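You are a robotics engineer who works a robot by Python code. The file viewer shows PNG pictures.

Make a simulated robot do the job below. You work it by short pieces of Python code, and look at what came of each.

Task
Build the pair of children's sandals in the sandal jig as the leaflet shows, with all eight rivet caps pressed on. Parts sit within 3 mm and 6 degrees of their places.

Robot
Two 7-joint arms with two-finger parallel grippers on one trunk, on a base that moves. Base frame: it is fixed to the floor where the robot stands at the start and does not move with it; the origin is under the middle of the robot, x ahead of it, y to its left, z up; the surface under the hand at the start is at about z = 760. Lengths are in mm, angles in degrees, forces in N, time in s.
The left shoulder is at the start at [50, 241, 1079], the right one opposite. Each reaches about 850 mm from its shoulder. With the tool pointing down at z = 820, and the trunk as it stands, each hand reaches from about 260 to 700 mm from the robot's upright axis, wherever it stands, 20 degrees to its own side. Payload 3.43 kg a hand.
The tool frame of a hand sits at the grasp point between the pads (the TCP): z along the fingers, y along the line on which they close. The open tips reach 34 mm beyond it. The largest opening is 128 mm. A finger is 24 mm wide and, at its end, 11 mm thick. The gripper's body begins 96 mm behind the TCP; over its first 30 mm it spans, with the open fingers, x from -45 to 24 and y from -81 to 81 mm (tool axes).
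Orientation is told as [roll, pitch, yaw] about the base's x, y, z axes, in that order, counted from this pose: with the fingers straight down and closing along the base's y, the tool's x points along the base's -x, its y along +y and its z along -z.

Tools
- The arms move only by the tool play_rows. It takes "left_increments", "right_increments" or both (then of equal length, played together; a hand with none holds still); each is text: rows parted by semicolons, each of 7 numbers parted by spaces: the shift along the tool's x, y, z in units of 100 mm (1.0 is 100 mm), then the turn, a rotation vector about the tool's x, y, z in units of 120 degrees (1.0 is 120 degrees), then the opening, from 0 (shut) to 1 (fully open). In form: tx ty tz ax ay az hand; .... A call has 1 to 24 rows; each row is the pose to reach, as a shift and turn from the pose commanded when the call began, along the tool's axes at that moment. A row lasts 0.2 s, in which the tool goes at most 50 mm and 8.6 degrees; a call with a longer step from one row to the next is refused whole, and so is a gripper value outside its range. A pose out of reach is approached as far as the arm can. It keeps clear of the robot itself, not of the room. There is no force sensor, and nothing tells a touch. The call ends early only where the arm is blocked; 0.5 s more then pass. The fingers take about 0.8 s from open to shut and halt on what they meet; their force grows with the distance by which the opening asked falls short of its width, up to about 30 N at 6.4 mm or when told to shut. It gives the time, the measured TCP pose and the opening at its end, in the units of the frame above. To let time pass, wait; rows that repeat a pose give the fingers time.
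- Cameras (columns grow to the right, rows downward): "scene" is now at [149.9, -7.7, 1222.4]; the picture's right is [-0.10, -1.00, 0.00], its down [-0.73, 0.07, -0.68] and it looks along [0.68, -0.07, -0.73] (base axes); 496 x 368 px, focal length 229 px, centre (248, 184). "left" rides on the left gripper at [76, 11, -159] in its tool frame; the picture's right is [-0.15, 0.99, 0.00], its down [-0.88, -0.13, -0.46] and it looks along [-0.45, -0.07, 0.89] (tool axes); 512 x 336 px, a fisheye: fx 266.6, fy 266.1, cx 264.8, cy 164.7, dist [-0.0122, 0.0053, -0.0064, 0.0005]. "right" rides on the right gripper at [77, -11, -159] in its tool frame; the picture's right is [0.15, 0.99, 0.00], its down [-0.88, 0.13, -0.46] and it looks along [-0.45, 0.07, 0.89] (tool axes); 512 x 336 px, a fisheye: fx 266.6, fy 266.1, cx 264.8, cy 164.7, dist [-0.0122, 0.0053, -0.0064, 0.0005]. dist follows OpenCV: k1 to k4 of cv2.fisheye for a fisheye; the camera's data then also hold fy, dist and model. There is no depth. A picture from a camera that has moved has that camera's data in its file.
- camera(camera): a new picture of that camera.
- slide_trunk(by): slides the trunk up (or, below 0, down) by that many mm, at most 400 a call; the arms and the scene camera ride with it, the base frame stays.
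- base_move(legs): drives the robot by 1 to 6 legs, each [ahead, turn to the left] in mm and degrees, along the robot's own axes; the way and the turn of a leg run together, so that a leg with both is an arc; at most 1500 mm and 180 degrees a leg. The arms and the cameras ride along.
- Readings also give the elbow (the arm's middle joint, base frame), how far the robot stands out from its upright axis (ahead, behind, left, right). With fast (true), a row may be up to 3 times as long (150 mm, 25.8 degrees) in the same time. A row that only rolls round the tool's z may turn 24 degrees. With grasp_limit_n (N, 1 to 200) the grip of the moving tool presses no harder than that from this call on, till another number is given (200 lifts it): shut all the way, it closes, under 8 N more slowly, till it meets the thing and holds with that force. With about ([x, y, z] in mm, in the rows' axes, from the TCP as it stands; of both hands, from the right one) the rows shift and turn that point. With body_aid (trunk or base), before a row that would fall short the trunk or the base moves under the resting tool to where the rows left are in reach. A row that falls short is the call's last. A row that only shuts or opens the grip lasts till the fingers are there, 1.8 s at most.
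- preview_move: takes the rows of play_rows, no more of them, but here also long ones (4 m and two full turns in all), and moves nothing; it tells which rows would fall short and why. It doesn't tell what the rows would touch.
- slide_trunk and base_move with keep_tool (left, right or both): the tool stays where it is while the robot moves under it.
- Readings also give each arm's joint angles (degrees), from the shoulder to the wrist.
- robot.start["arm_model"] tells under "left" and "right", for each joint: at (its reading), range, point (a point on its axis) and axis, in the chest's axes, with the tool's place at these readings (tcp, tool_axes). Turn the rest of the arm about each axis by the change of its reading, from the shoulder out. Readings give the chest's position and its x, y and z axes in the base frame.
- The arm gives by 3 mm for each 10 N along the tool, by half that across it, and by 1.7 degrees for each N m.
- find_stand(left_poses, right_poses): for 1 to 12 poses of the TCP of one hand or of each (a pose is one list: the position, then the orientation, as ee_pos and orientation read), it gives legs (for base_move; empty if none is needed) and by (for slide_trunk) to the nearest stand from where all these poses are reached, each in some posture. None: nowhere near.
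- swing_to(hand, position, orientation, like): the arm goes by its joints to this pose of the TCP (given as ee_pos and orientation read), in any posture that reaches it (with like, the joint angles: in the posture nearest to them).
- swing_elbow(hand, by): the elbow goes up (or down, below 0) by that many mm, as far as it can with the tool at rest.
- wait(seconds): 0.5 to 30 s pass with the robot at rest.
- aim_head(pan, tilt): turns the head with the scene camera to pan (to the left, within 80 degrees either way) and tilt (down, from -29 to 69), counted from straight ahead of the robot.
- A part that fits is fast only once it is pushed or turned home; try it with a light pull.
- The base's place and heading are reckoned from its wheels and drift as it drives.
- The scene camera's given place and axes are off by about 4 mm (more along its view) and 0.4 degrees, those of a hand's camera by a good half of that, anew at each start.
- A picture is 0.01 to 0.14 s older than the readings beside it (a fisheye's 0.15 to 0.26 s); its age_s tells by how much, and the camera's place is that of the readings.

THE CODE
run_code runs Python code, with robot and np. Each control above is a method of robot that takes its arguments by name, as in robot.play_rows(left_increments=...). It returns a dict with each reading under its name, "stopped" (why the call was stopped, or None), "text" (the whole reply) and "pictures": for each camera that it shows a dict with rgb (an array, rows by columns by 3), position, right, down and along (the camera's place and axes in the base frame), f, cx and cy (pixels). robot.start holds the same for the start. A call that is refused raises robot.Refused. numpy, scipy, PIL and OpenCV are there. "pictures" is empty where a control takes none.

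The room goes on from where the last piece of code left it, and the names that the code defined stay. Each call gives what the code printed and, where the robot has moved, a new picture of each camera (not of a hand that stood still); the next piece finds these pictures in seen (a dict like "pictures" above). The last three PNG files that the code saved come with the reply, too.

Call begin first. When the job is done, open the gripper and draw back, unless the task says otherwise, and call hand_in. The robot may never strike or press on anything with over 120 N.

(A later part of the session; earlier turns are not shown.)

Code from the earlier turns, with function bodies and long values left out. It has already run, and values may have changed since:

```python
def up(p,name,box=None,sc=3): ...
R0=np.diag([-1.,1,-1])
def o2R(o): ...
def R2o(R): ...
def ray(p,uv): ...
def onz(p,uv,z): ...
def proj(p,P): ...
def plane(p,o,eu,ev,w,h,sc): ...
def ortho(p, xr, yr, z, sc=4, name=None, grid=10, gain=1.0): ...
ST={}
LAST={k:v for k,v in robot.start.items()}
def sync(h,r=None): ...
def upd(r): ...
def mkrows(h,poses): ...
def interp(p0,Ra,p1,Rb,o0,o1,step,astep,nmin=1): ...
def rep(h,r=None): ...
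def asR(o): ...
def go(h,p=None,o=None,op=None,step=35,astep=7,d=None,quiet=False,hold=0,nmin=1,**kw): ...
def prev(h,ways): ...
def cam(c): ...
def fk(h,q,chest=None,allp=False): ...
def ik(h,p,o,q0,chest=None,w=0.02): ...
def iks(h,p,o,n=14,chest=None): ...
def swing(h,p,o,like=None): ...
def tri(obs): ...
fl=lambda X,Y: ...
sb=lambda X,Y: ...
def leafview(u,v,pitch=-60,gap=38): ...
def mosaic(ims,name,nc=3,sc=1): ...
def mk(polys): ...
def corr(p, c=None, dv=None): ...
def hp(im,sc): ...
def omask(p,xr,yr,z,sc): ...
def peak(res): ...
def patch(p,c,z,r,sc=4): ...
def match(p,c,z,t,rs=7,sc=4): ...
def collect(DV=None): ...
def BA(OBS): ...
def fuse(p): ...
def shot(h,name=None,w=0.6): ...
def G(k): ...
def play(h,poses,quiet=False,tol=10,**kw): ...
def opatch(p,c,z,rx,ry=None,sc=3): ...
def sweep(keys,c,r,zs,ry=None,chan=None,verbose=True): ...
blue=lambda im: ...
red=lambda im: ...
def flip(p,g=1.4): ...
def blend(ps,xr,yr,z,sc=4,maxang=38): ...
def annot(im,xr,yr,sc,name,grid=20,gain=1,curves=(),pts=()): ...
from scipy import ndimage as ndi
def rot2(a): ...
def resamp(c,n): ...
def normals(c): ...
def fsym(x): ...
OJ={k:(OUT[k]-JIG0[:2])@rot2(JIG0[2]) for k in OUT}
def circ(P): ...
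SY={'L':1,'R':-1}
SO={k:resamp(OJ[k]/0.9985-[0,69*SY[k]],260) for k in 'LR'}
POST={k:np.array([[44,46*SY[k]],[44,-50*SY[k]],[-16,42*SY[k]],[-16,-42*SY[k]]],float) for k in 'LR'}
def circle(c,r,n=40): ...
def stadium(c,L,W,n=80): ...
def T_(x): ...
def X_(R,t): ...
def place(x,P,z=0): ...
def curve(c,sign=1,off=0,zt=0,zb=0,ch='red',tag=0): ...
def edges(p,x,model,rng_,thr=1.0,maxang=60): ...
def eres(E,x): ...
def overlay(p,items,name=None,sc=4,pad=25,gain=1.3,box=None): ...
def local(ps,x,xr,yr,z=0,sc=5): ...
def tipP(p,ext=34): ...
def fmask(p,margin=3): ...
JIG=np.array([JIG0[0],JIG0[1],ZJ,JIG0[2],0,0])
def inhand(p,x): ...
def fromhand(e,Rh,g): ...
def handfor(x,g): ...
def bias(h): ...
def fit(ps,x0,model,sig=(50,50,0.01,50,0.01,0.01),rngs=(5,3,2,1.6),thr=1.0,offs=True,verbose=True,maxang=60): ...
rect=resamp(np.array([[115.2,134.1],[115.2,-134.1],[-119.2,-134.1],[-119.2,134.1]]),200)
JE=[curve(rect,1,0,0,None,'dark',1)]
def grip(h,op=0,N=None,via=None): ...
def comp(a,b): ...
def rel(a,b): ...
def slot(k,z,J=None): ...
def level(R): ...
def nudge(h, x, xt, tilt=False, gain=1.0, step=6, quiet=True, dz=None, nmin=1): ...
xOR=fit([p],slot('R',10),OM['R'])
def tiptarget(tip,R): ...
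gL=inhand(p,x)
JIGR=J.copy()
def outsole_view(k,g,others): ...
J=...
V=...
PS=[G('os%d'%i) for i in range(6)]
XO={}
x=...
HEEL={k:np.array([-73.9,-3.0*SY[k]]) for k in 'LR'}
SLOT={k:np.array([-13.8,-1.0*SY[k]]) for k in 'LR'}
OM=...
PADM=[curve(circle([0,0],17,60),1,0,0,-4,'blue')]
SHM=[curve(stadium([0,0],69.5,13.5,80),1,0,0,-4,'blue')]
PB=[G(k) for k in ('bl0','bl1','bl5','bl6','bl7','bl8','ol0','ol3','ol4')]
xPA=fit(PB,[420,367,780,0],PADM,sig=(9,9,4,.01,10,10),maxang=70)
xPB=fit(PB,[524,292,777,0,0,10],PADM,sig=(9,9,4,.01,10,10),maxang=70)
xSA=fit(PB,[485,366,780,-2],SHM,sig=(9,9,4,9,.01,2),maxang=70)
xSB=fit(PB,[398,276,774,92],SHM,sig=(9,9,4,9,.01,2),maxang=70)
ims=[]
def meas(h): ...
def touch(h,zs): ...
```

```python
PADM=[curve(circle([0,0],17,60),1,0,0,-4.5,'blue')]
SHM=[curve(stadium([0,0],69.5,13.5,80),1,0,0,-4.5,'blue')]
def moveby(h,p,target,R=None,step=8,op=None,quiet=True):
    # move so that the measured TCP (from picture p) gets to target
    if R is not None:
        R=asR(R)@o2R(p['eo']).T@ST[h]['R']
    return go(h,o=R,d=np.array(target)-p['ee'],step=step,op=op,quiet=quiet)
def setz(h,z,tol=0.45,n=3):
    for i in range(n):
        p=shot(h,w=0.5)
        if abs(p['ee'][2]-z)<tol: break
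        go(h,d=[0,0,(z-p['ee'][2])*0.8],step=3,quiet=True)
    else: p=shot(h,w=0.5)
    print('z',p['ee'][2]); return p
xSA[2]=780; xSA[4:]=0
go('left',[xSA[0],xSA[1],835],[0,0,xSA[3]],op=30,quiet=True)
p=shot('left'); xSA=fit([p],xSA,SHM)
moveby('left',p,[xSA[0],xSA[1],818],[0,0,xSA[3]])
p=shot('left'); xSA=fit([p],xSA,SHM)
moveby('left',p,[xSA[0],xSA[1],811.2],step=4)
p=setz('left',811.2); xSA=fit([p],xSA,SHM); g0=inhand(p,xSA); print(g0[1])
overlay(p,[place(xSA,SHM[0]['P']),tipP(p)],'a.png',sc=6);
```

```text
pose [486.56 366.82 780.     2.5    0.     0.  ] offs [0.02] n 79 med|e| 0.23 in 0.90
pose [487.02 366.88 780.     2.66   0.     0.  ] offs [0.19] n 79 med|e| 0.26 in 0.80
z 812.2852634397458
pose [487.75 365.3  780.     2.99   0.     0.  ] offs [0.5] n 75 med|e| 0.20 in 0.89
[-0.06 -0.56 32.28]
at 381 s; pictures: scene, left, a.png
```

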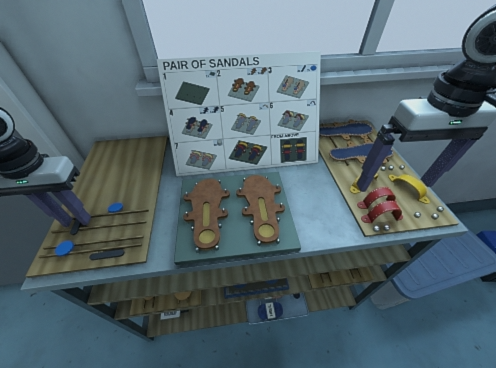

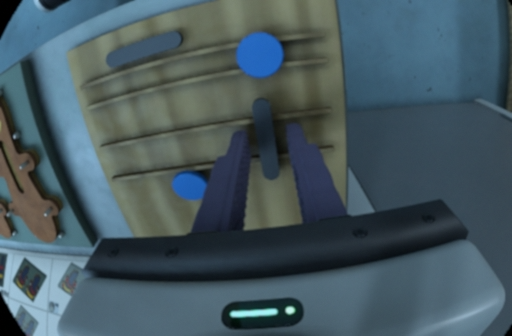

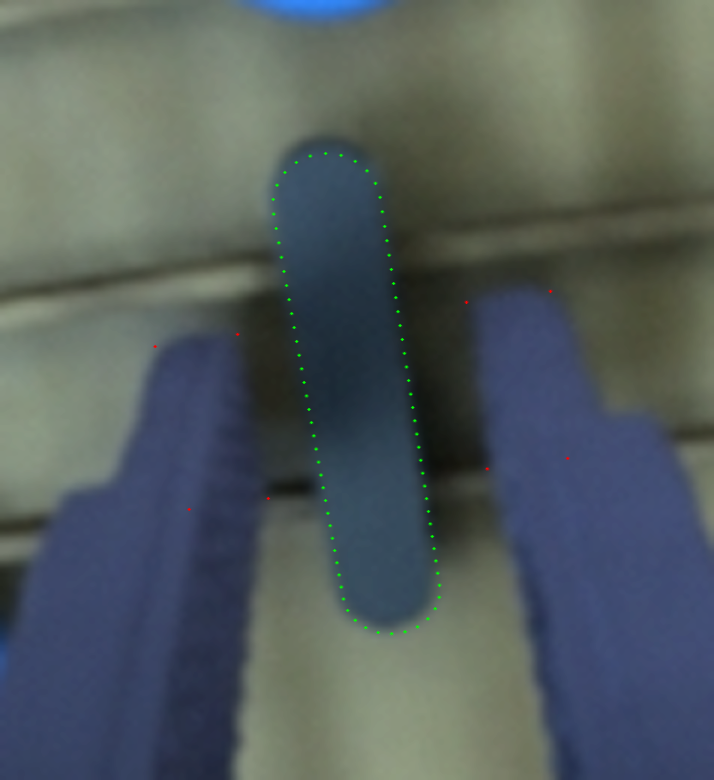

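```python
print(ST['left']['p'])
go('left',d=[0,-0.3,-1.2],step=3)
p=shot('left'); print(p['ee'])
grip('left',0,10)
p=shot('left'); xSA=fit([p],xSA,SHM,rngs=(3,2)); g0=inhand(p,xSA); print(g0[1],p['ee'])
go('left',d=[0,0,35],step=8,quiet=True)
p=shot('left'); x=fit([p],fromhand(p['ee'],o2R(p['eo']),g0),SHM,sig=(5,5,.3,5,.01,.01),rngs=(3,2)); gS=inhand(p,x); print(gS[1],LAST['left_opening'])
overlay(p,[place(x,SHM[0]['P']),tipP(p)],'a.png',sc=6);
```

```text
[487.85 366.57 812.4 ]
left pos [486.6 366.6 810.6] ori [0.2, -0.2, 2.5] open 30.0 err [-1.25  0.33 -0.6 ] J [101.1, 58.5, -113.7, 91.0, 95.3, -75.8, 33.2] elb [226.2, 494.7, 1119.1]
[487.22 366.33 810.97]
left opening 13.2
pose [486.89 367.49 780.     3.44   0.     0.  ] offs [0.05] n 28 med|e| 0.14 in 0.93
[ 0.53  1.01 31.14] [487.3  366.39 811.14]
pose [487.32 367.35 814.48   3.06   0.     0.  ] offs [-0.34] n 28 med|e| 0.11 in 1.00
[ 0.65  0.92 31.15] 13.2
at 387 s; pictures: scene, left, a.png
```

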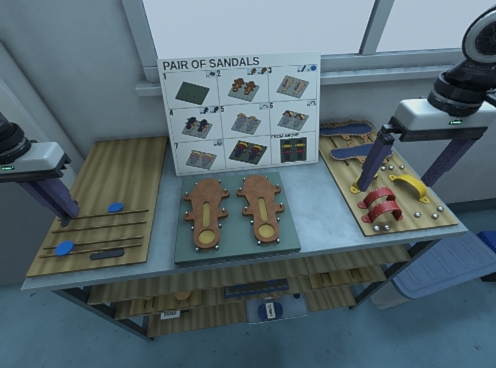

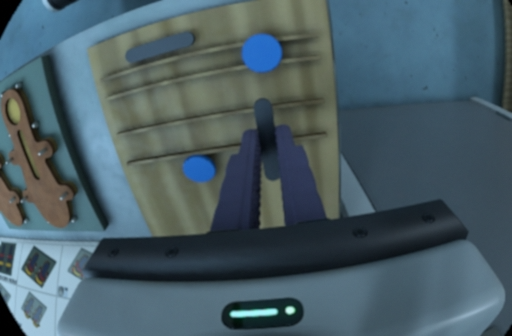

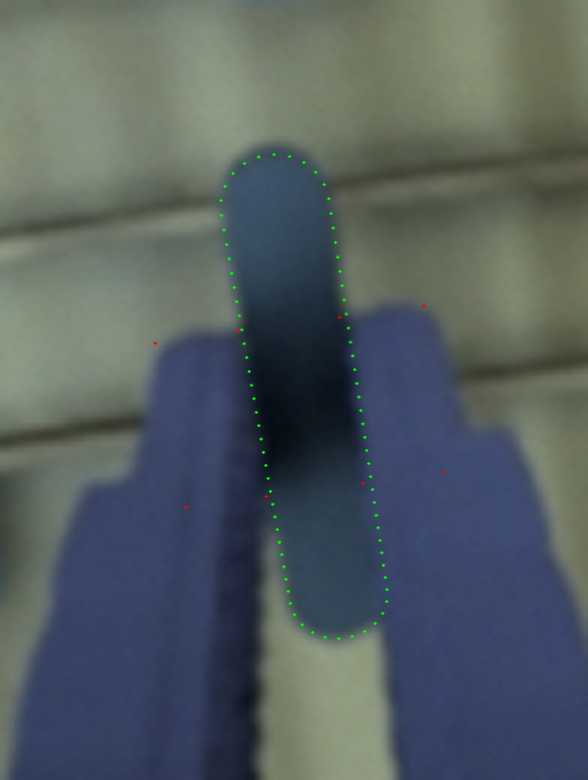

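```python
gS=(R0.copy(),np.array([0.65,0.65,31.15]))
for k in 'LR': XO[k][2]=789.2; XO[k][4:]=0
def insert_view(k,g,M,c,th=4.5,h='left',sc=5):
    p=shot(h); x=fromhand(p['ee'],o2R(p['eo']),g)
    q=dict(p,occl=[place(x,M[0]['P']),place(x,M[0]['P'],-th)])
    xo=fit([q],XO[k],OM[k],sig=(10,10,.6,5,.01,.01),rngs=(4,2,1.6),verbose=False)
    tgt=comp(xo,[c[0],c[1],0,0])
    print('part in pocket frame',rel(tgt,x),'sole',xo[:4],'n',len(fit.e),'ee',p['ee'])
    overlay(p,[place(x,M[0]['P']),place(xo,OM[k][1]['P']),place(xo,OM[k][2]['P'])],'a.png',sc=sc)
    return p,x,tgt
def lift(x,dz): x=np.array(x,float).copy(); x[2]+=dz; return x
tgt=comp(XO['R'],[*SLOT['R'],0,0])
tp,tR=handfor(lift(tgt,25),gS)
go('left',[tp[0],200,860],tR,quiet=True)
go('left',[tp[0],tp[1],860],tR,quiet=True)
go('left',tp,tR,step=10,quiet=True)
p,x,tgt=insert_view('R',gS,SHM,SLOT['R'])
nudge('left',x,lift(tgt,9))
p,x,tgt=insert_view('R',gS,SHM,SLOT['R'])
```

```text
part in pocket frame [ 0.17  0.15 24.62  0.18  0.   -0.1 ] sole [490.77 -69.04 789.59   1.42] n 170 ee [477.73 -68.86 845.37]
part in pocket frame [ 0.75  0.03  8.93  0.09  0.   -0.1 ] sole [489.49 -69.47 789.54   1.51] n 167 ee [477.03 -69.41 829.62]
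at 393 s; pictures: scene, left, a.png
```

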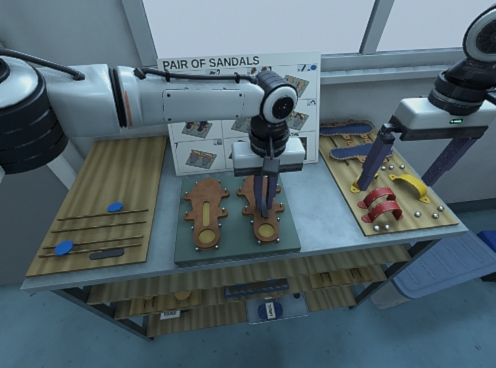

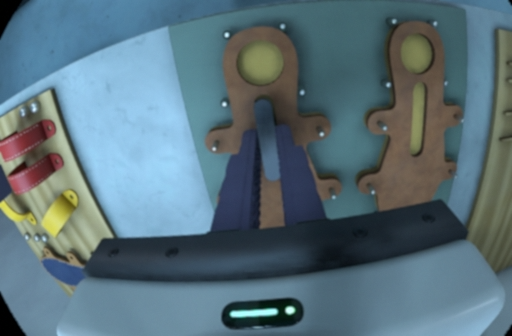

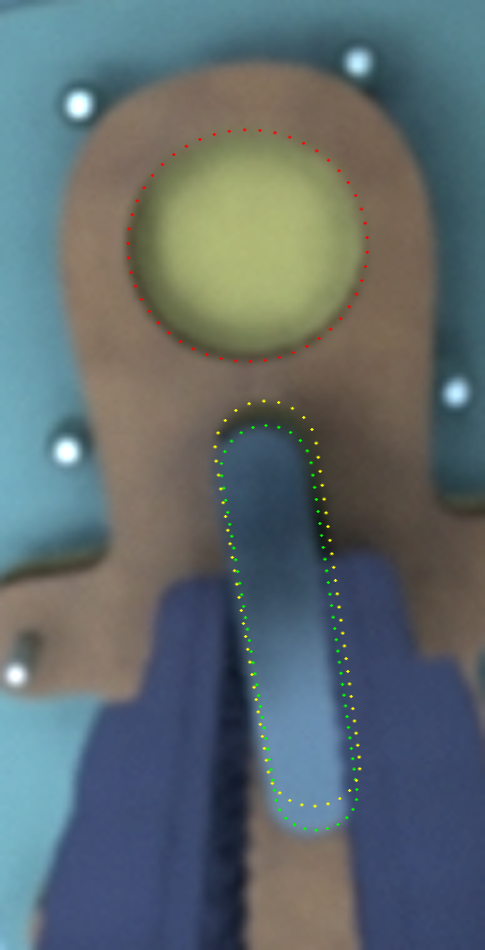

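```python
gS=(R0.copy(),np.array([0.1,0.4,31.15]))
p,x,tgt=insert_view('R',gS,SHM,SLOT['R'])
nudge('left',x,lift(tgt,6),gain=0.8,step=3)
p,x,tgt=insert_view('R',gS,SHM,SLOT['R'])
nudge('left',x,lift(tgt,2.9),gain=0.7,step=2,quiet=False)
p,x,tgt=insert_view('R',gS,SHM,SLOT['R'])
```

```text
part in pocket frame [ 1.42 -0.03  9.08  0.21  0.   -0.1 ] sole [489.47 -69.58 789.43   1.39] n 166 ee [477.13 -69.31 829.67]
part in pocket frame [ 0.36  0.34  6.86  0.26  0.   -0.1 ] sole [490.39 -69.59 790.11   1.34] n 162 ee [476.98 -68.96 828.12]
left pos [476.4 -68.1 824.4] ori [-0.2, 0.0, 1.0] open 13.2 err [-0.15  0.99  1.71] J [96.5, -4.0, -105.8, 68.1, 102.3, -77.3, 70.8] elb [355.0, 202.7, 1121.1]
part in pocket frame [-0.45 -0.65  3.39 -0.44 -0.1  -0.  ] sole [490.89 -67.56 789.82   1.44] n 165 ee [476.74 -67.91 824.36]
at 397 s; pictures: scene, left, a.png
```

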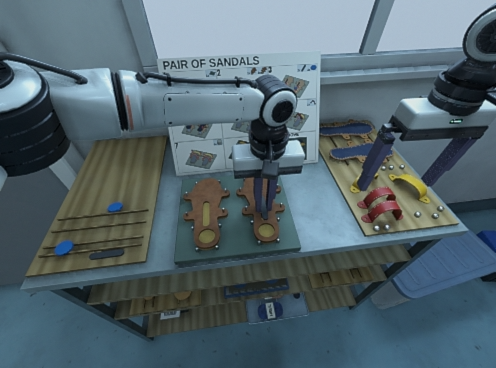

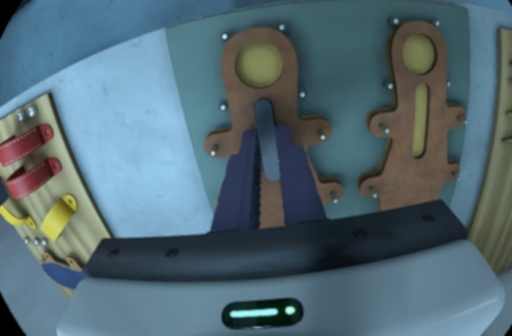

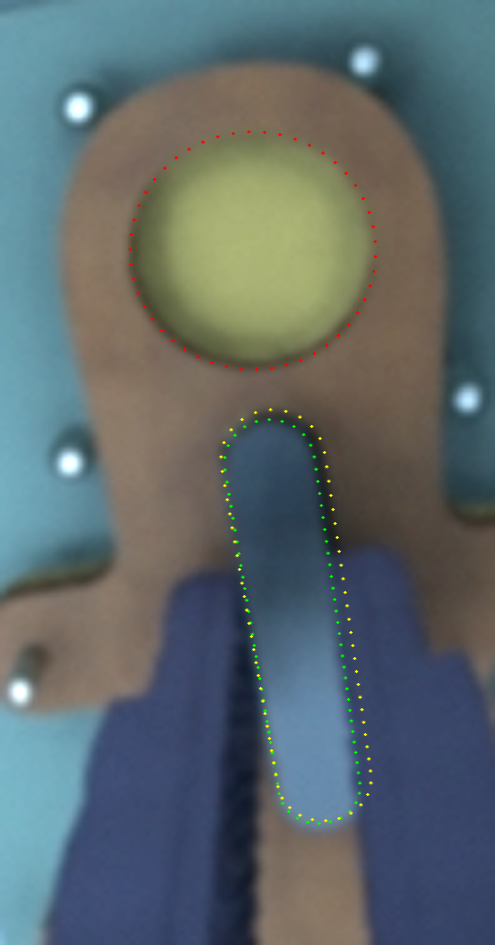

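```python
nudge('left',x,lift(tgt,3.0),gain=1.0,dz=0,quiet=False)
p,x,tgt=insert_view('R',gS,SHM,SLOT['R'])
grip('left',22)
go('left',d=[0,0,25],step=8,quiet=True)
go('left',op=70,quiet=True)
p=shot('left'); xo=fit([p],XO['R'],OM['R'][:2],sig=(10,10,.6,5,.01,.01)); tgt=comp(xo,[*SLOT['R'],0,0])
x=fit([p],tgt,SHM,sig=(5,5,.01,5,.01,.01),rngs=(3,2)); print(rel(tgt,x))
overlay(p,[place(xo,OM['R'][1]['P']),place(xo,OM['R'][2]['P'])],'a.png',sc=6);
```

```text
left pos [476.5 -68.1 824.4] ori [0.0, -0.1, 1.4] open 13.2 err [-0.49  0.33  1.71] J [96.5, -4.1, -105.8, 67.9, 102.3, -77.5, 71.1] elb [354.1, 200.4, 1118.7]
part in pocket frame [ 0.28 -0.24  3.54  0.13  0.   -0.1 ] sole [489.99 -68.51 789.72   1.37] n 162 ee [476.52 -68.48 824.42]
left opening 21.8
pose [490.78 -68.1  790.14   1.63   0.     0.  ] offs [0.32] n 213 med|e| 0.18 in 0.94
pose [477.27 -68.35 790.14   1.47   0.     0.  ] offs [0.54] n 80 med|e| 0.12 in 1.00
[ 0.29 -0.86 -0.   -0.16  0.    0.  ]
at 402 s; pictures: scene, left, a.png
```

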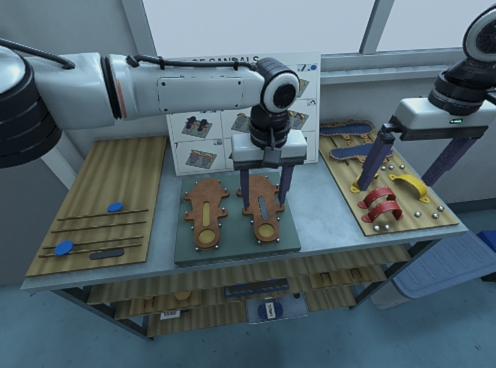

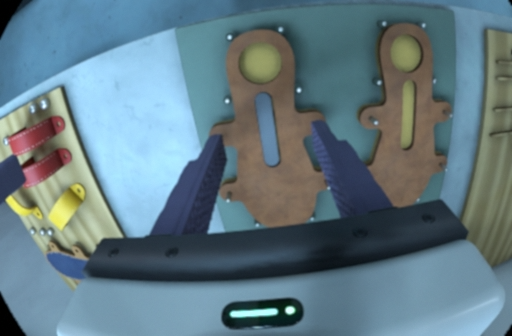

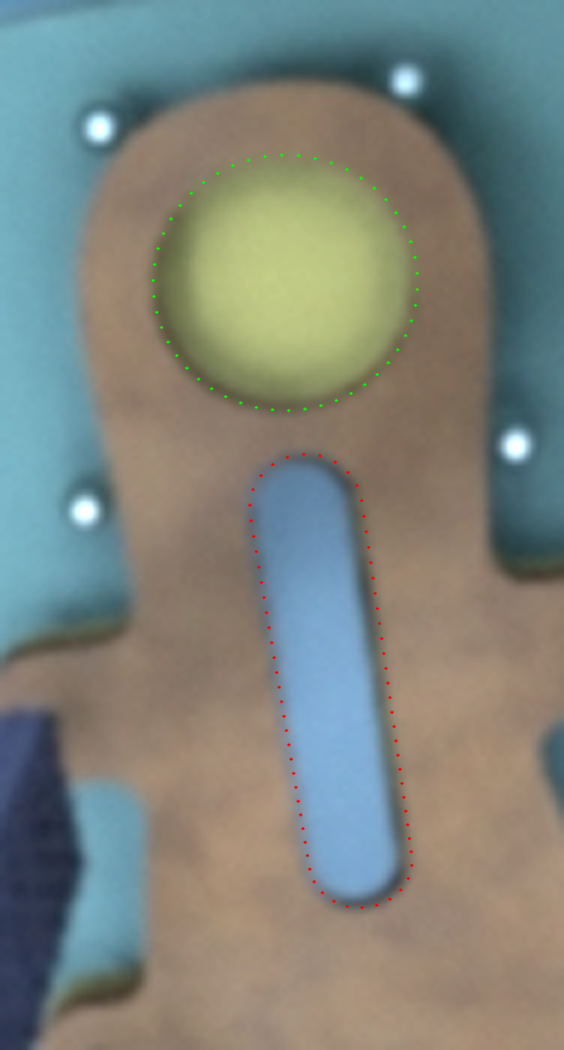

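```python
go('left',d=[0,0,20],quiet=True)
xSB[2]=774.1; xSB[4:]=0
gp=place(xSB,[[0,6.0]])[0]; print(gp)
go('left',[gp[0],gp[1],860],[0,0,xSB[3]-90],op=88,quiet=True)
go('left',[gp[0],gp[1],830],step=12,quiet=True)
p=shot('left'); xSB=fit([p],xSB,SHM); gp=place(xSB,[[0,6.0]])[0]
moveby('left',p,[gp[0],gp[1],813],[0,0,xSB[3]-90])
p=shot('left'); xSB=fit([p],xSB,SHM); gp=place(xSB,[[0,6.0]])[0]; print(inhand(p,xSB)[1])
R=o2R(p['eo']); foot=[np.array([[x,sg*y,34] for x,y in ((-12,35),(12,35),(12,55),(-12,55))])@R.T+p['ee'] for sg in (1,-1)]
annot(ortho(p,(370,440),(210,340),775.5,8),(370,440),(210,340),8,'a.png',10,1.6,foot+[place(xSB,SHM[0]['P'])]);
```

```text
[393.76 274.87 774.1 ]
pose [400.75 276.23 774.1   93.62  -0.     0.  ] offs [0.61] n 80 med|e| 0.22 in 0.88
pose [400.8  277.11 774.1   93.2   -0.     0.  ] offs [0.72] n 80 med|e| 0.16 in 0.91
[-6.41 -0.94 40.11]
at 408 s; pictures: scene, left, a.png
```

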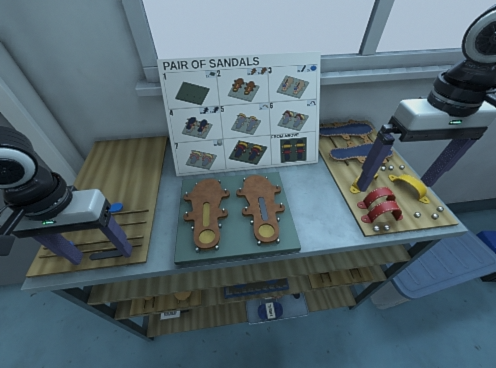

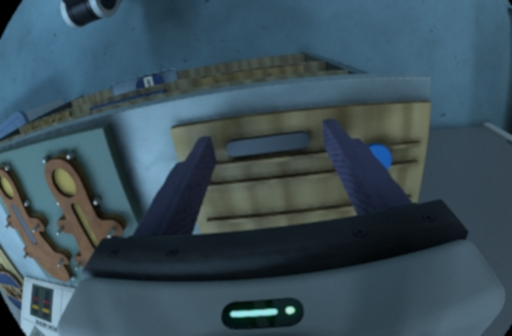

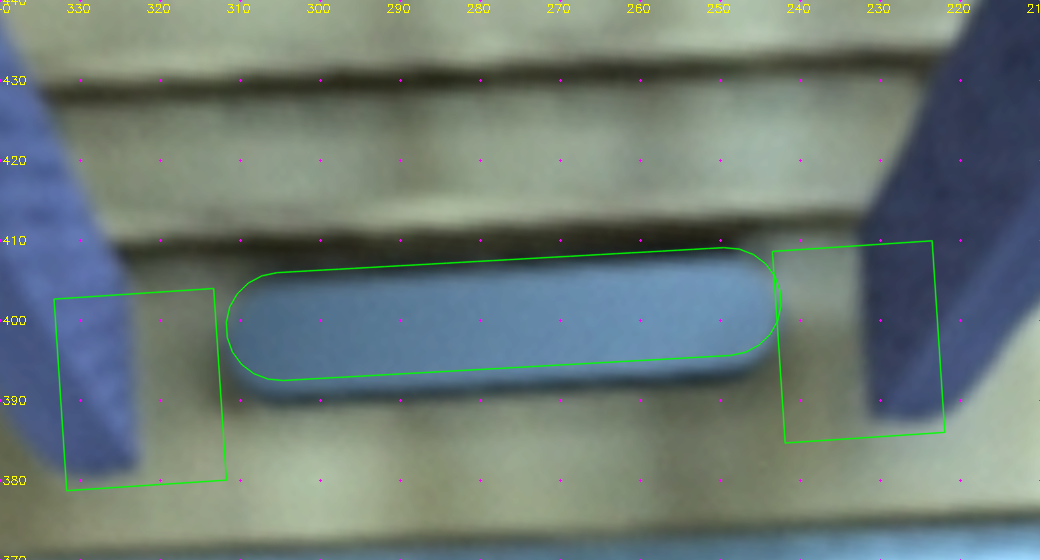

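```python
moveby('left',p,[gp[0]-0.3,gp[1],805.3],step=4)
p=setz('left',805.3,tol=0.6); print(ST['left']['p'])
grip('left',0,10)
p=shot('left'); zg=p['ee'][2]; xSB=fit([p],xSB,SHM,rngs=(3,2)); g0=inhand(p,xSB); print(g0[1],p['ee'])
go('left',d=[0,0,45],step=8,quiet=True)
go('left',d=[60,-110,10],quiet=True)
p=shot('left'); x=fit([p],fromhand(p['ee'],o2R(p['eo']),g0),SHM,sig=(5,5,.3,5,.01,.01),rngs=(3,2)); gS=inhand(p,x); print(gS[1],LAST['left_opening'])
overlay(p,[place(x,SHM[0]['P']),tipP(p)],'a.png',sc=6);
```

```text
z 805.65971993448
[394.46 275.66 806.3 ]
left opening 68.5
pose [401.02 275.75 774.1   93.29  -0.     0.  ] offs [0.77] n 64 med|e| 0.15 in 0.98
[-6.43 -0.96 31.56] [394.54 276.34 805.66]
pose [459.26 163.24 828.1   93.28  -0.     0.  ] offs [-0.06] n 61 med|e| 0.14 in 0.92
[-5.29 -2.1  31.56] 68.5
at 417 s; pictures: scene, left, a.png
```

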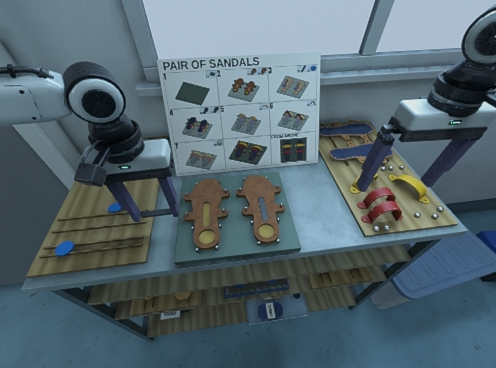

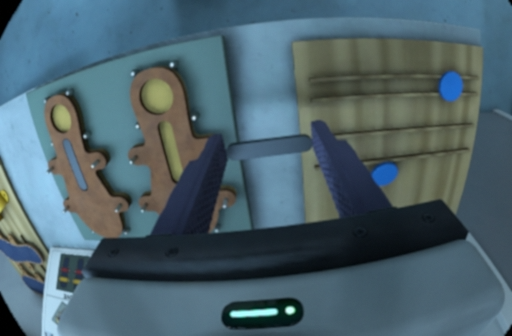

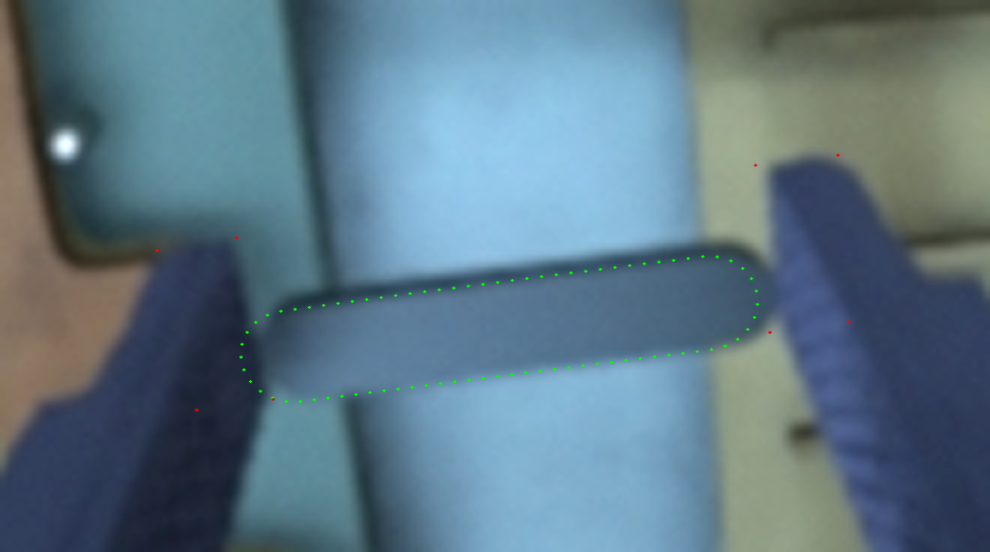

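```python
gS=(gS[0],np.array([-5.3,0.3,31.56]))
for k in 'LR': XO[k][2]=789.7
tgt=comp(XO['L'],[*SLOT['L'],0,0])
tp,tR=handfor(lift(tgt,25),gS); print(R2o(tR))
go('left',[tp[0],tp[1],865],level(tR),quiet=True)
go('left',tp,step=10,quiet=True)
p,x,tgt=insert_view('L',gS,SHM,SLOT['L'])
nudge('left',x,lift(tgt,9))
p,x,tgt=insert_view('L',gS,SHM,SLOT['L'],sc=6)
```

```text
[ -0.1    0.   -87.93]
part in pocket frame [-0.23 -0.74 24.92  0.49  0.   -0.2 ] sole [487.96  67.69 789.52   1.29] n 236 ee [473.4   70.92 845.99]
part in pocket frame [ 0.27 -0.63  8.94 -0.02 -0.1  -0.1 ] sole [488.85  68.22 789.53   1.4 ] n 196 ee [474.89  71.6  830.02]
at 423 s; pictures: scene, left, a.png
```

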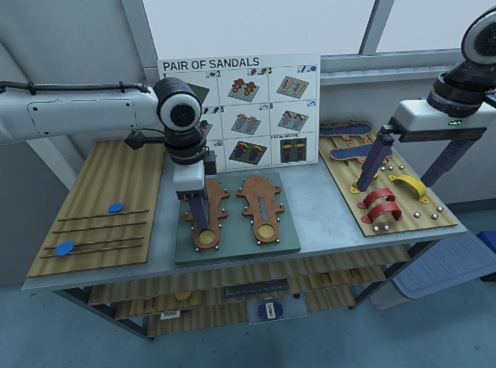

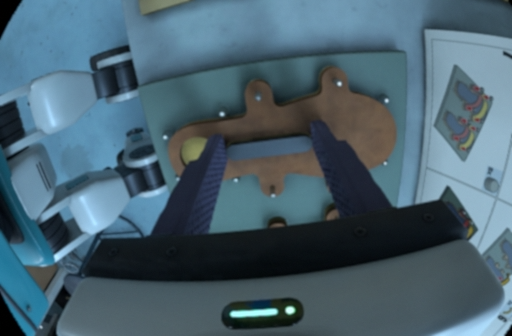

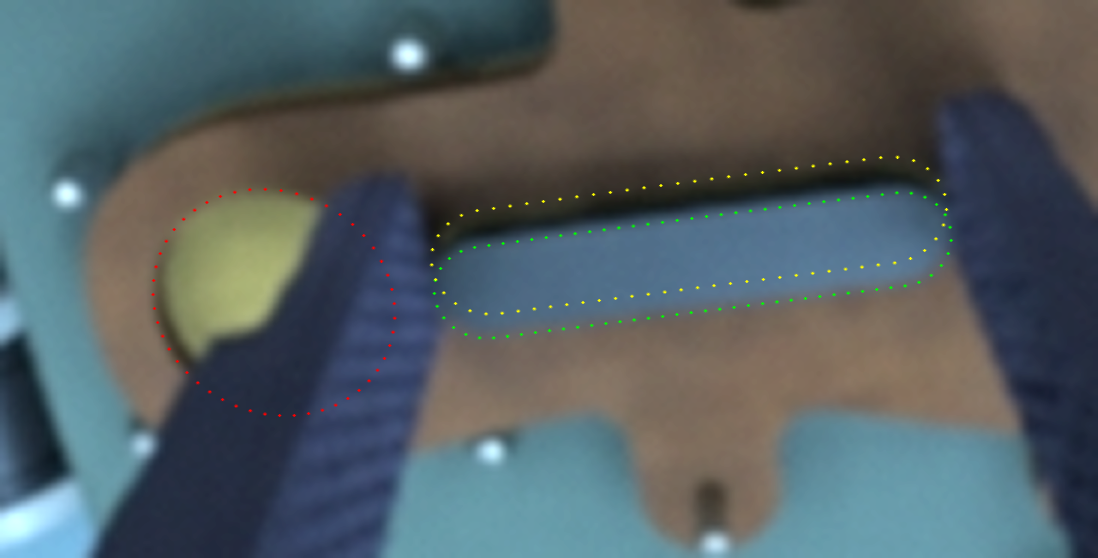

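```python
def prof(p,x,xs,ys,z=0):
    X,Y=np.meshgrid(xs,ys,indexing='ij'); q=proj(p,place(x,np.c_[X.ravel(),Y.ravel()],z))
    return np.stack([ndi.map_coordinates(p['rgb'][...,c].astype(float),[q[:,1],q[:,0]],order=3).reshape(X.shape) for c in range(3)],-1)
ys=np.arange(-11,11.1,0.5)
for xs in (np.arange(-25,-10),np.arange(10,25)):
    V=prof(p,x,xs,ys).mean(0); print(np.c_[ys,V].round(1).T[[0,1,3]])
x2=fit([p],x,SHM,sig=(.01,5,.01,5,.01,.01),rngs=(3,2)); print(rel(x,x2))
```

```text
[[-11.  -10.5 -10.   -9.5  -9.   -8.5  -8.   -7.5  -7.   -6.5  -6.   -5.5  -5.   -4.5  -4.   -3.5  -3.   -2.5  -2.   -1.5  -1.   -0.5   0.    0.5   1.    1.5
    2.    2.5   3.    3.5   4.    4.5   5.    5.5   6.    6.5   7.    7.5   8.    8.5   9.    9.5  10.   10.5  11. ]
 [ 92.5  91.8  91.4  91.   90.1  88.8  87.   84.6  81.6  78.   73.8  69.6  66.1  63.8  62.1  61.2  60.9  60.9  61.   61.1  61.1  60.7  60.4  60.4  60.5  60.3
   60.1  60.2  60.1  59.9  59.8  60.2  60.9  61.2  60.3  57.3  51.   41.6  31.2  23.2  20.7  23.1  27.9  32.8  36.8]
 [ 71.8  71.3  71.2  71.   70.7  70.9  72.   74.2  77.6  82.1  87.1  92.   96.1  99.5 101.5 102.4 102.9 103.  103.1 103.4 103.5 103.1 102.7 102.7 102.8 102.5
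  102.1 101.9 101.9 101.8 101.6 101.7 101.9 101.3  98.7  92.8  82.1  66.9  50.1  35.4  26.6  23.9  24.7  26.7  28.7]]
[[-11.  -10.5 -10.   -9.5  -9.   -8.5  -8.   -7.5  -7.   -6.5  -6.   -5.5  -5.   -4.5  -4.   -3.5  -3.   -2.5  -2.   -1.5  -1.   -0.5   0.    0.5   1.    1.5
    2.    2.5   3.    3.5   4.    4.5   5.    5.5   6.    6.5   7.    7.5   8.    8.5   9.    9.5  10.   10.5  11. ]
 [ 97.   95.8  94.7  93.6  92.2  90.6  88.4  85.6  82.6  79.9  77.7  75.5  73.6  72.   70.7  69.6  68.8  68.2  68.   67.8  67.6  67.2  66.8  66.4  66.   65.9
   65.8  65.5  65.1  64.9  64.9  65.1  65.4  65.8  64.8  61.1  53.7  43.   31.1  21.4  17.1  18.4  22.6  28.   34. ]
 [ 71.5  70.9  70.2  69.6  69.5  70.2  72.   75.2  80.6  87.9  96.1 103.5 109.3 113.  114.9 115.5 115.5 115.3 115.2 114.9 114.2 113.5 113.  112.5 112.  111.6
  111.2 110.6 109.9 109.7 109.8 109.8 109.7 108.9 106.   98.9  86.7  69.9  51.1  34.6  23.9  19.6  19.7  22.3  25.9]]
pose [475.37  66.85 798.47   1.14  -0.1   -0.1 ] offs [0.16] n 64 med|e| 0.12 in 1.00
[ 0.01  0.59  0.   -0.24 -0.    0.  ]
at 423 s; pictures: none, as the robot has not moved
```

```python
gS=inhand(p,x2); x=x2
nudge('left',x,lift(tgt,6),gain=0.8,step=3)
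p,x,tgt=insert_view('L',gS,SHM,SLOT['L'],sc=6)
nudge('left',x,lift(tgt,2.8),gain=0.7,step=2,quiet=False)
p,x,tgt=insert_view('L',gS,SHM,SLOT['L'],sc=6)
```

```text
part in pocket frame [ 1.1   0.29  6.39 -0.16 -0.1  -0.2 ] sole [487.94  67.25 789.42   1.29] n 201 ee [474.73  71.01 827.36]
left pos [474.5  72.4 823.4] ori [0.1, -0.1, -88.1] open 68.5 err [ 0.54 -0.39 -0.42] J [95.9, 21.6, -103.9, 90.6, 95.4, -78.3, -20.3] elb [347.0, 336.0, 1119.3]
part in pocket frame [-0.32  0.15  3.21 -0.27 -0.1  -0.1 ] sole [488.86  68.14 789.71   1.41] n 190 ee [474.29  71.7  824.47]
at 425 s; pictures: scene, left, a.png
```

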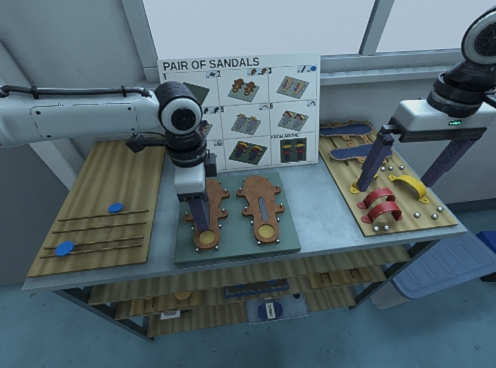

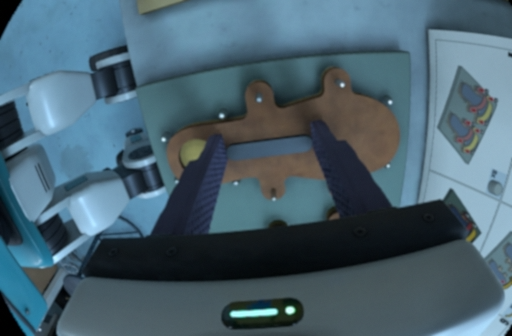

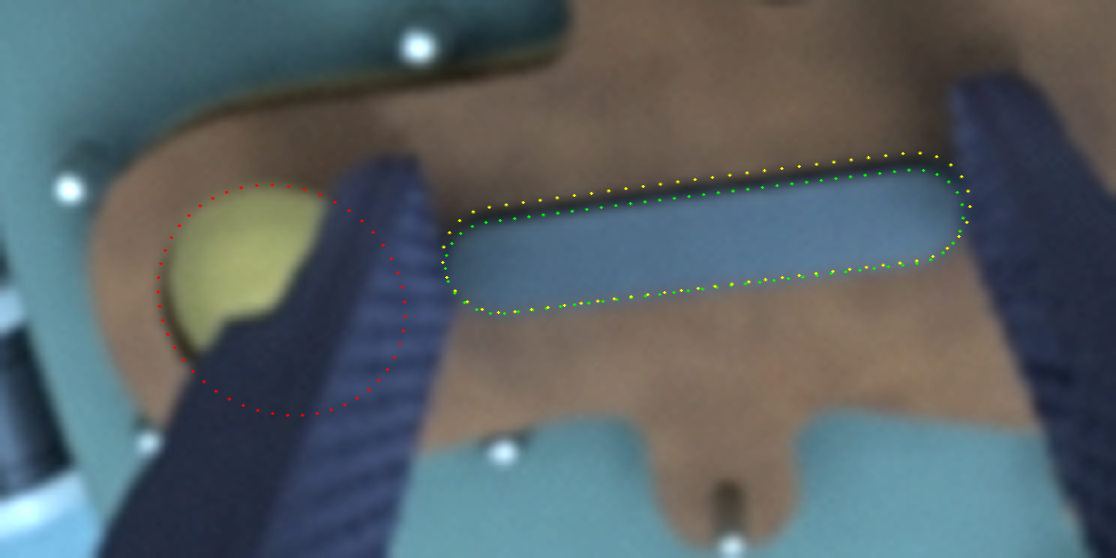

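```python
go('left',d=[0,0,-0.6],quiet=True)
grip('left',78)
go('left',d=[0,0,28],step=8,quiet=True)
go('left',op=110,quiet=True)
p=shot('left'); xo=fit([p],XO['L'],OM['L'][:2],sig=(10,10,.6,5,.01,.01)); tgt=comp(xo,[*SLOT['L'],0,0])
x=fit([p],tgt,SHM,sig=(5,5,.01,5,.01,.01),rngs=(3,2)); print(rel(tgt,x))
overlay(p,[place(xo,OM['L'][1]['P']),place(xo,OM['L'][2]['P'])],'b.png',sc=6);
xPA[2]=780.3; xPA[3:]=0
go('left',[xPA[0],xPA[1],855],[0,0,1.5],op=50,quiet=True)
go('left',[xPA[0],xPA[1],830],step=12,quiet=True)
p=shot('left'); xPA=fit([p],xPA,PADM,sig=(9,9,.01,.01,.01,.01))
moveby('left',p,[xPA[0],xPA[1],817])
p=shot('left'); xPA=fit([p],xPA,PADM,sig=(9,9,.01,.01,.01,.01))
moveby('left',p,[xPA[0],xPA[1],811.3],step=4)
p=setz('left',811.3,tol=0.6); xPA=fit([p],xPA,PADM,sig=(9,9,.01,.01,.01,.01)); print(inhand(p,xPA)[1],ST['left']['p'])
overlay(p,[place(xPA,PADM[0]['P']),tipP(p)],'a.png',sc=6);
```

```text
left opening 77.6
pose [488.43  68.21 789.67   1.34  -0.    -0.  ] offs [0.37] n 226 med|e| 0.23 in 0.94
pose [474.57  65.94 789.67   1.27  -0.    -0.  ] offs [-0.15] n 80 med|e| 0.08 in 0.95
[-0.11 -0.95  0.   -0.07  0.    0.  ]
pose [420.06 367.82 780.3    0.    -0.     0.  ] offs [0.04] n 60 med|e| 0.12 in 0.97
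pose [419.8 368.5 780.3   0.   -0.    0. ] offs [0.1] n 60 med|e| 0.18 in 0.93
z 811.277472022322
pose [419.49 368.38 780.3    0.    -0.     0.  ] offs [0.1] n 60 med|e| 0.17 in 0.90
[ 0.3  -0.64 30.98] [420.56 368.88 811.4 ]
at 437 s; pictures: scene, left, b.png, a.png
```

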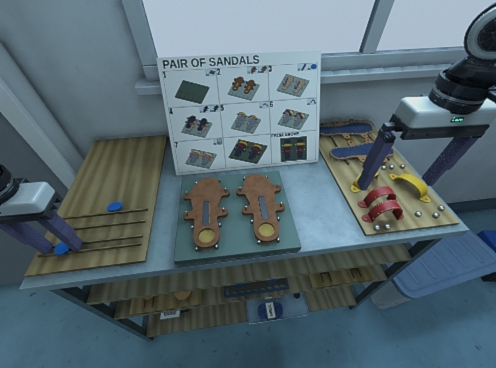

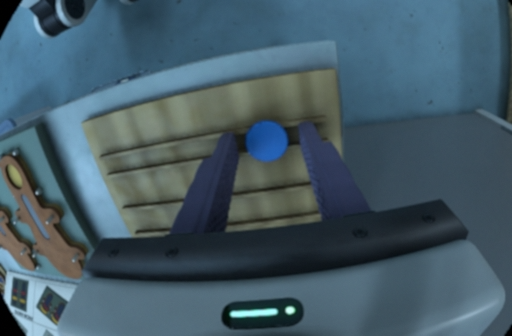

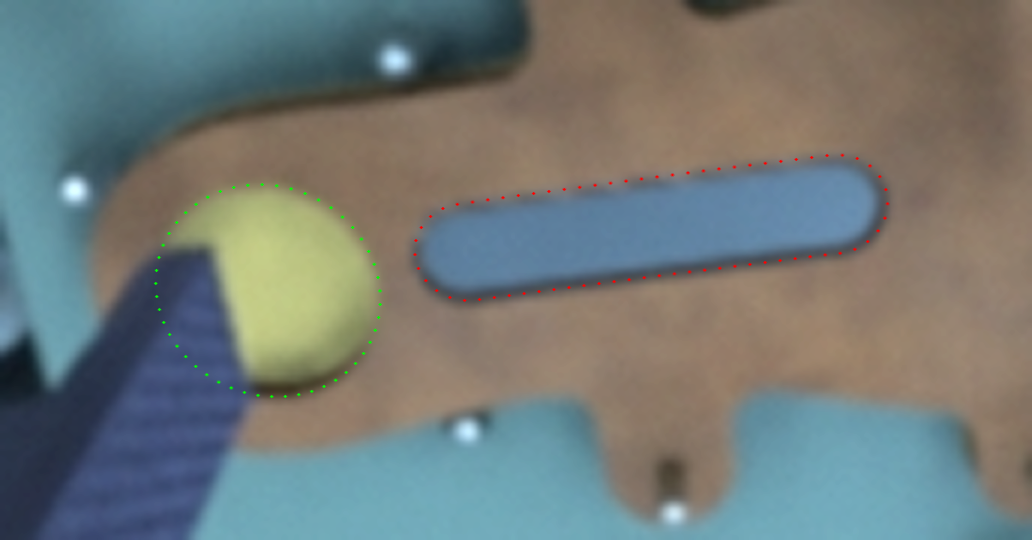

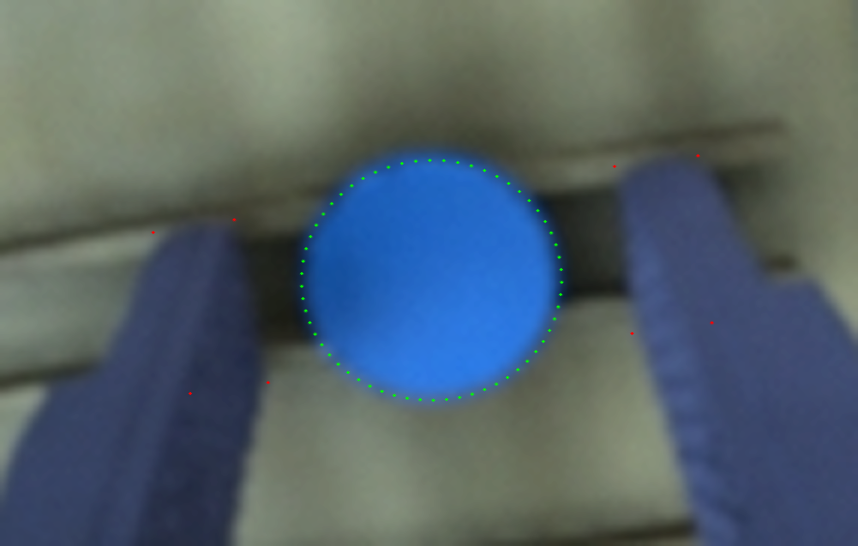

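```python
grip('left',0,10)
p=shot('left'); xPA=fit([p],xPA,PADM,sig=(9,9,.01,.01,.01,.01),rngs=(3,2)); g0=inhand(p,xPA); print(g0[1],p['ee'])
go('left',d=[0,0,45],step=8,quiet=True)
p=shot('left'); x=fit([p],fromhand(p['ee'],o2R(p['eo']),g0),PADM,sig=(5,5,.01,.01,.01,.01),rngs=(3,2)); gP=(R0.copy(),inhand(p,x)[1]); print(gP[1],LAST['left_opening'])
assert 30<LAST['left_opening']<36
overlay(p,[place(x,PADM[0]['P']),tipP(p)],'b.png',sc=6)
OMP={k:OM[k] for k in 'LR'}
def pad_view(k,g,sc=6):
    p=shot('left'); x=fromhand(p['ee'],o2R(p['eo']),g)
    x=fit([p],x,PADM,sig=(1,1,.01,.01,.01,.01),rngs=(2,1.6),verbose=False)
    q=dict(p,occl=[place(x,PADM[0]['P']),place(x,PADM[0]['P'],-4.5)])
    xo=fit([q],XO[k],OM[k][:2],sig=(10,10,.6,5,.01,.01),rngs=(4,2,1.6),verbose=False)
    tgt=comp(xo,[*HEEL[k],0,0])
    print('pad in pocket frame',rel(tgt,x),'sole',xo[:4],'n',len(fit.e),'ee',p['ee'],'inhand',inhand(p,x)[1])
    overlay(p,[place(x,PADM[0]['P']),place(xo,OM[k][1]['P']),place(xo,OM[k][0]['P'][OM[k][0]['P'][:,0]<0])],'a.png',sc=sc)
    return p,x,tgt
tgt=comp(XO['R'],[*HEEL['R'],0,0])
tp,tR=handfor(lift(tgt,25),gP)
go('left',[tp[0],tp[1],860],level(tR),quiet=True)
go('left',tp,step=10,quiet=True)
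p,x,tgt=pad_view('R',gP)
nudge('left',x,lift(tgt,9))
p,x,tgt=pad_view('R',gP)
```

```text
left opening 32.7
pose [419.7  369.39 780.3    0.    -0.     0.  ] offs [-0.05] n 29 med|e| 0.04 in 1.00
[-0.15  0.65 30.96] [419.57 368.79 811.26]
pose [420.72 369.15 824.5    0.     0.     0.  ] offs [-0.35] n 30 med|e| 0.11 in 1.00
[-0.22  0.85 30.96] 32.7
pad in pocket frame [-0.41 -0.72 25.36  0.18 -0.1  -0.1 ] sole [490.92 -69.55 789.61   1.22] n 41 ee [416.66 -68.94 845.93] inhand [ 0.15  0.13 30.96]
pad in pocket frame [ 0.82  0.03  7.85  0.61 -0.1  -0.1 ] sole [488.58 -70.49 789.67   0.79] n 26 ee [415.61 -68.09 828.48] inhand [ 0.21 -0.32 30.96]
at 449 s; pictures: scene, left, b.png, a.png
```

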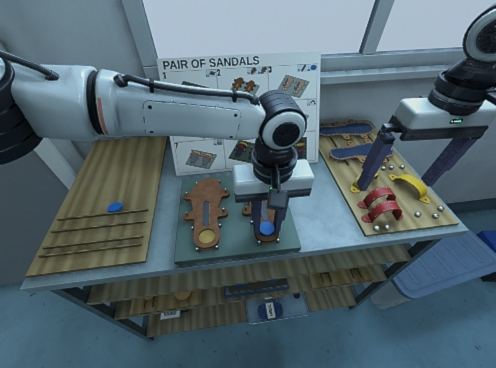

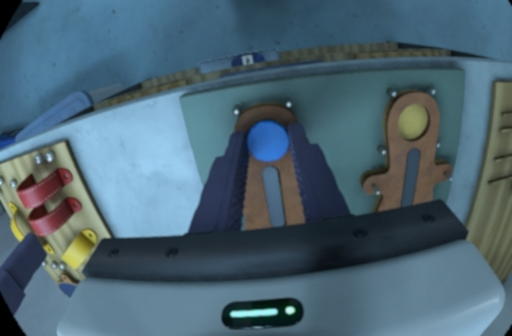

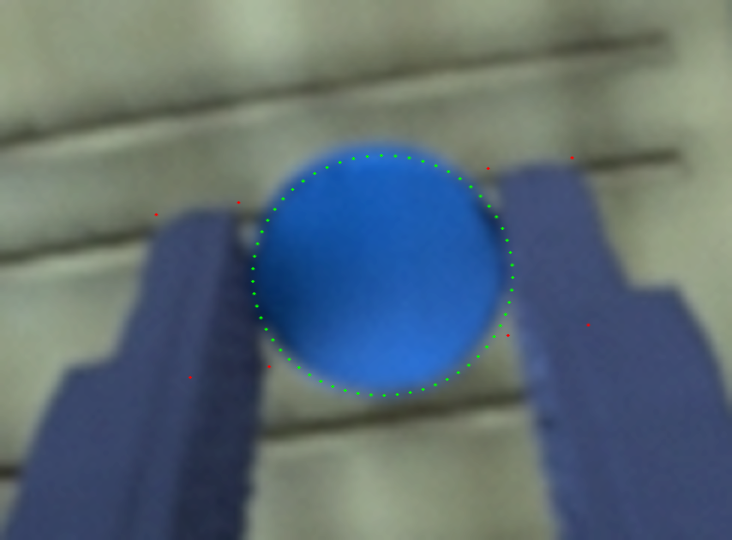

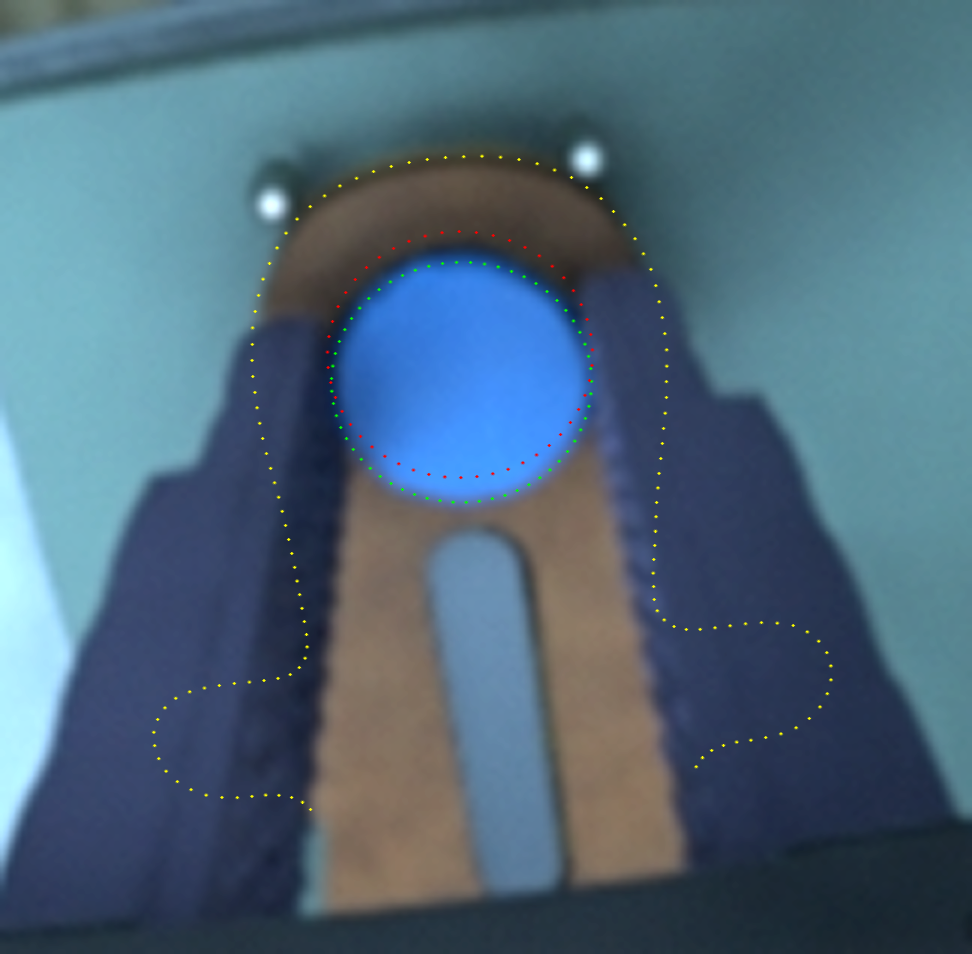

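```python
gP=(R0.copy(),np.array([0.05,0.2,30.96]))
go('left',d=[0,0,12],quiet=True)
go('left',o=[0,0,-88.5],quiet=True)
def pad_view(k,g,sc=6):
    p=shot('left'); x=fromhand(p['ee'],o2R(p['eo']),g)
    x=fit([p],x,PADM,sig=(.5,.5,.01,.01,.01,.01),rngs=(2,1.6),verbose=False)
    q=dict(p,occl=[place(x,PADM[0]['P']),place(x,PADM[0]['P'],-4.5)])
    xo=fit([q],XO[k],OM[k],sig=(10,10,.4,1,.01,.01),rngs=(4,2,1.6),verbose=False)
    tgt=comp(xo,[*HEEL[k],0,0])
    print('pad in pocket frame',rel(tgt,x),'sole',xo[:4],'n',len(fit.e),'ee',p['ee'],'inhand',inhand(p,x)[1])
    overlay(p,[place(x,PADM[0]['P']),place(xo,OM[k][1]['P']),place(xo,OM[k][0]['P'])],'a.png',sc=sc)
    tgt[3]=x[3]
    return p,x,tgt
p,x,tgt=pad_view('R',gP)
nudge('left',x,lift(tgt,8))
p,x,tgt=pad_view('R',gP,5)
```

```text
pad in pocket frame [ -0.29   0.51  20.56 -90.44   0.    -0.1 ] sole [491.11 -68.81 789.35   1.84] n 215 ee [416.7  -68.31 840.87] inhand [ 0.68  0.15 30.96]
pad in pocket frame [  0.8   -0.59   8.37 -90.23  -0.    -0.1 ] sole [490.96 -69.85 789.54   1.63] n 220 ee [417.9  -70.21 828.87] inhand [ 0.74 -0.07 30.96]
at 455 s; pictures: scene, left, a.png
```

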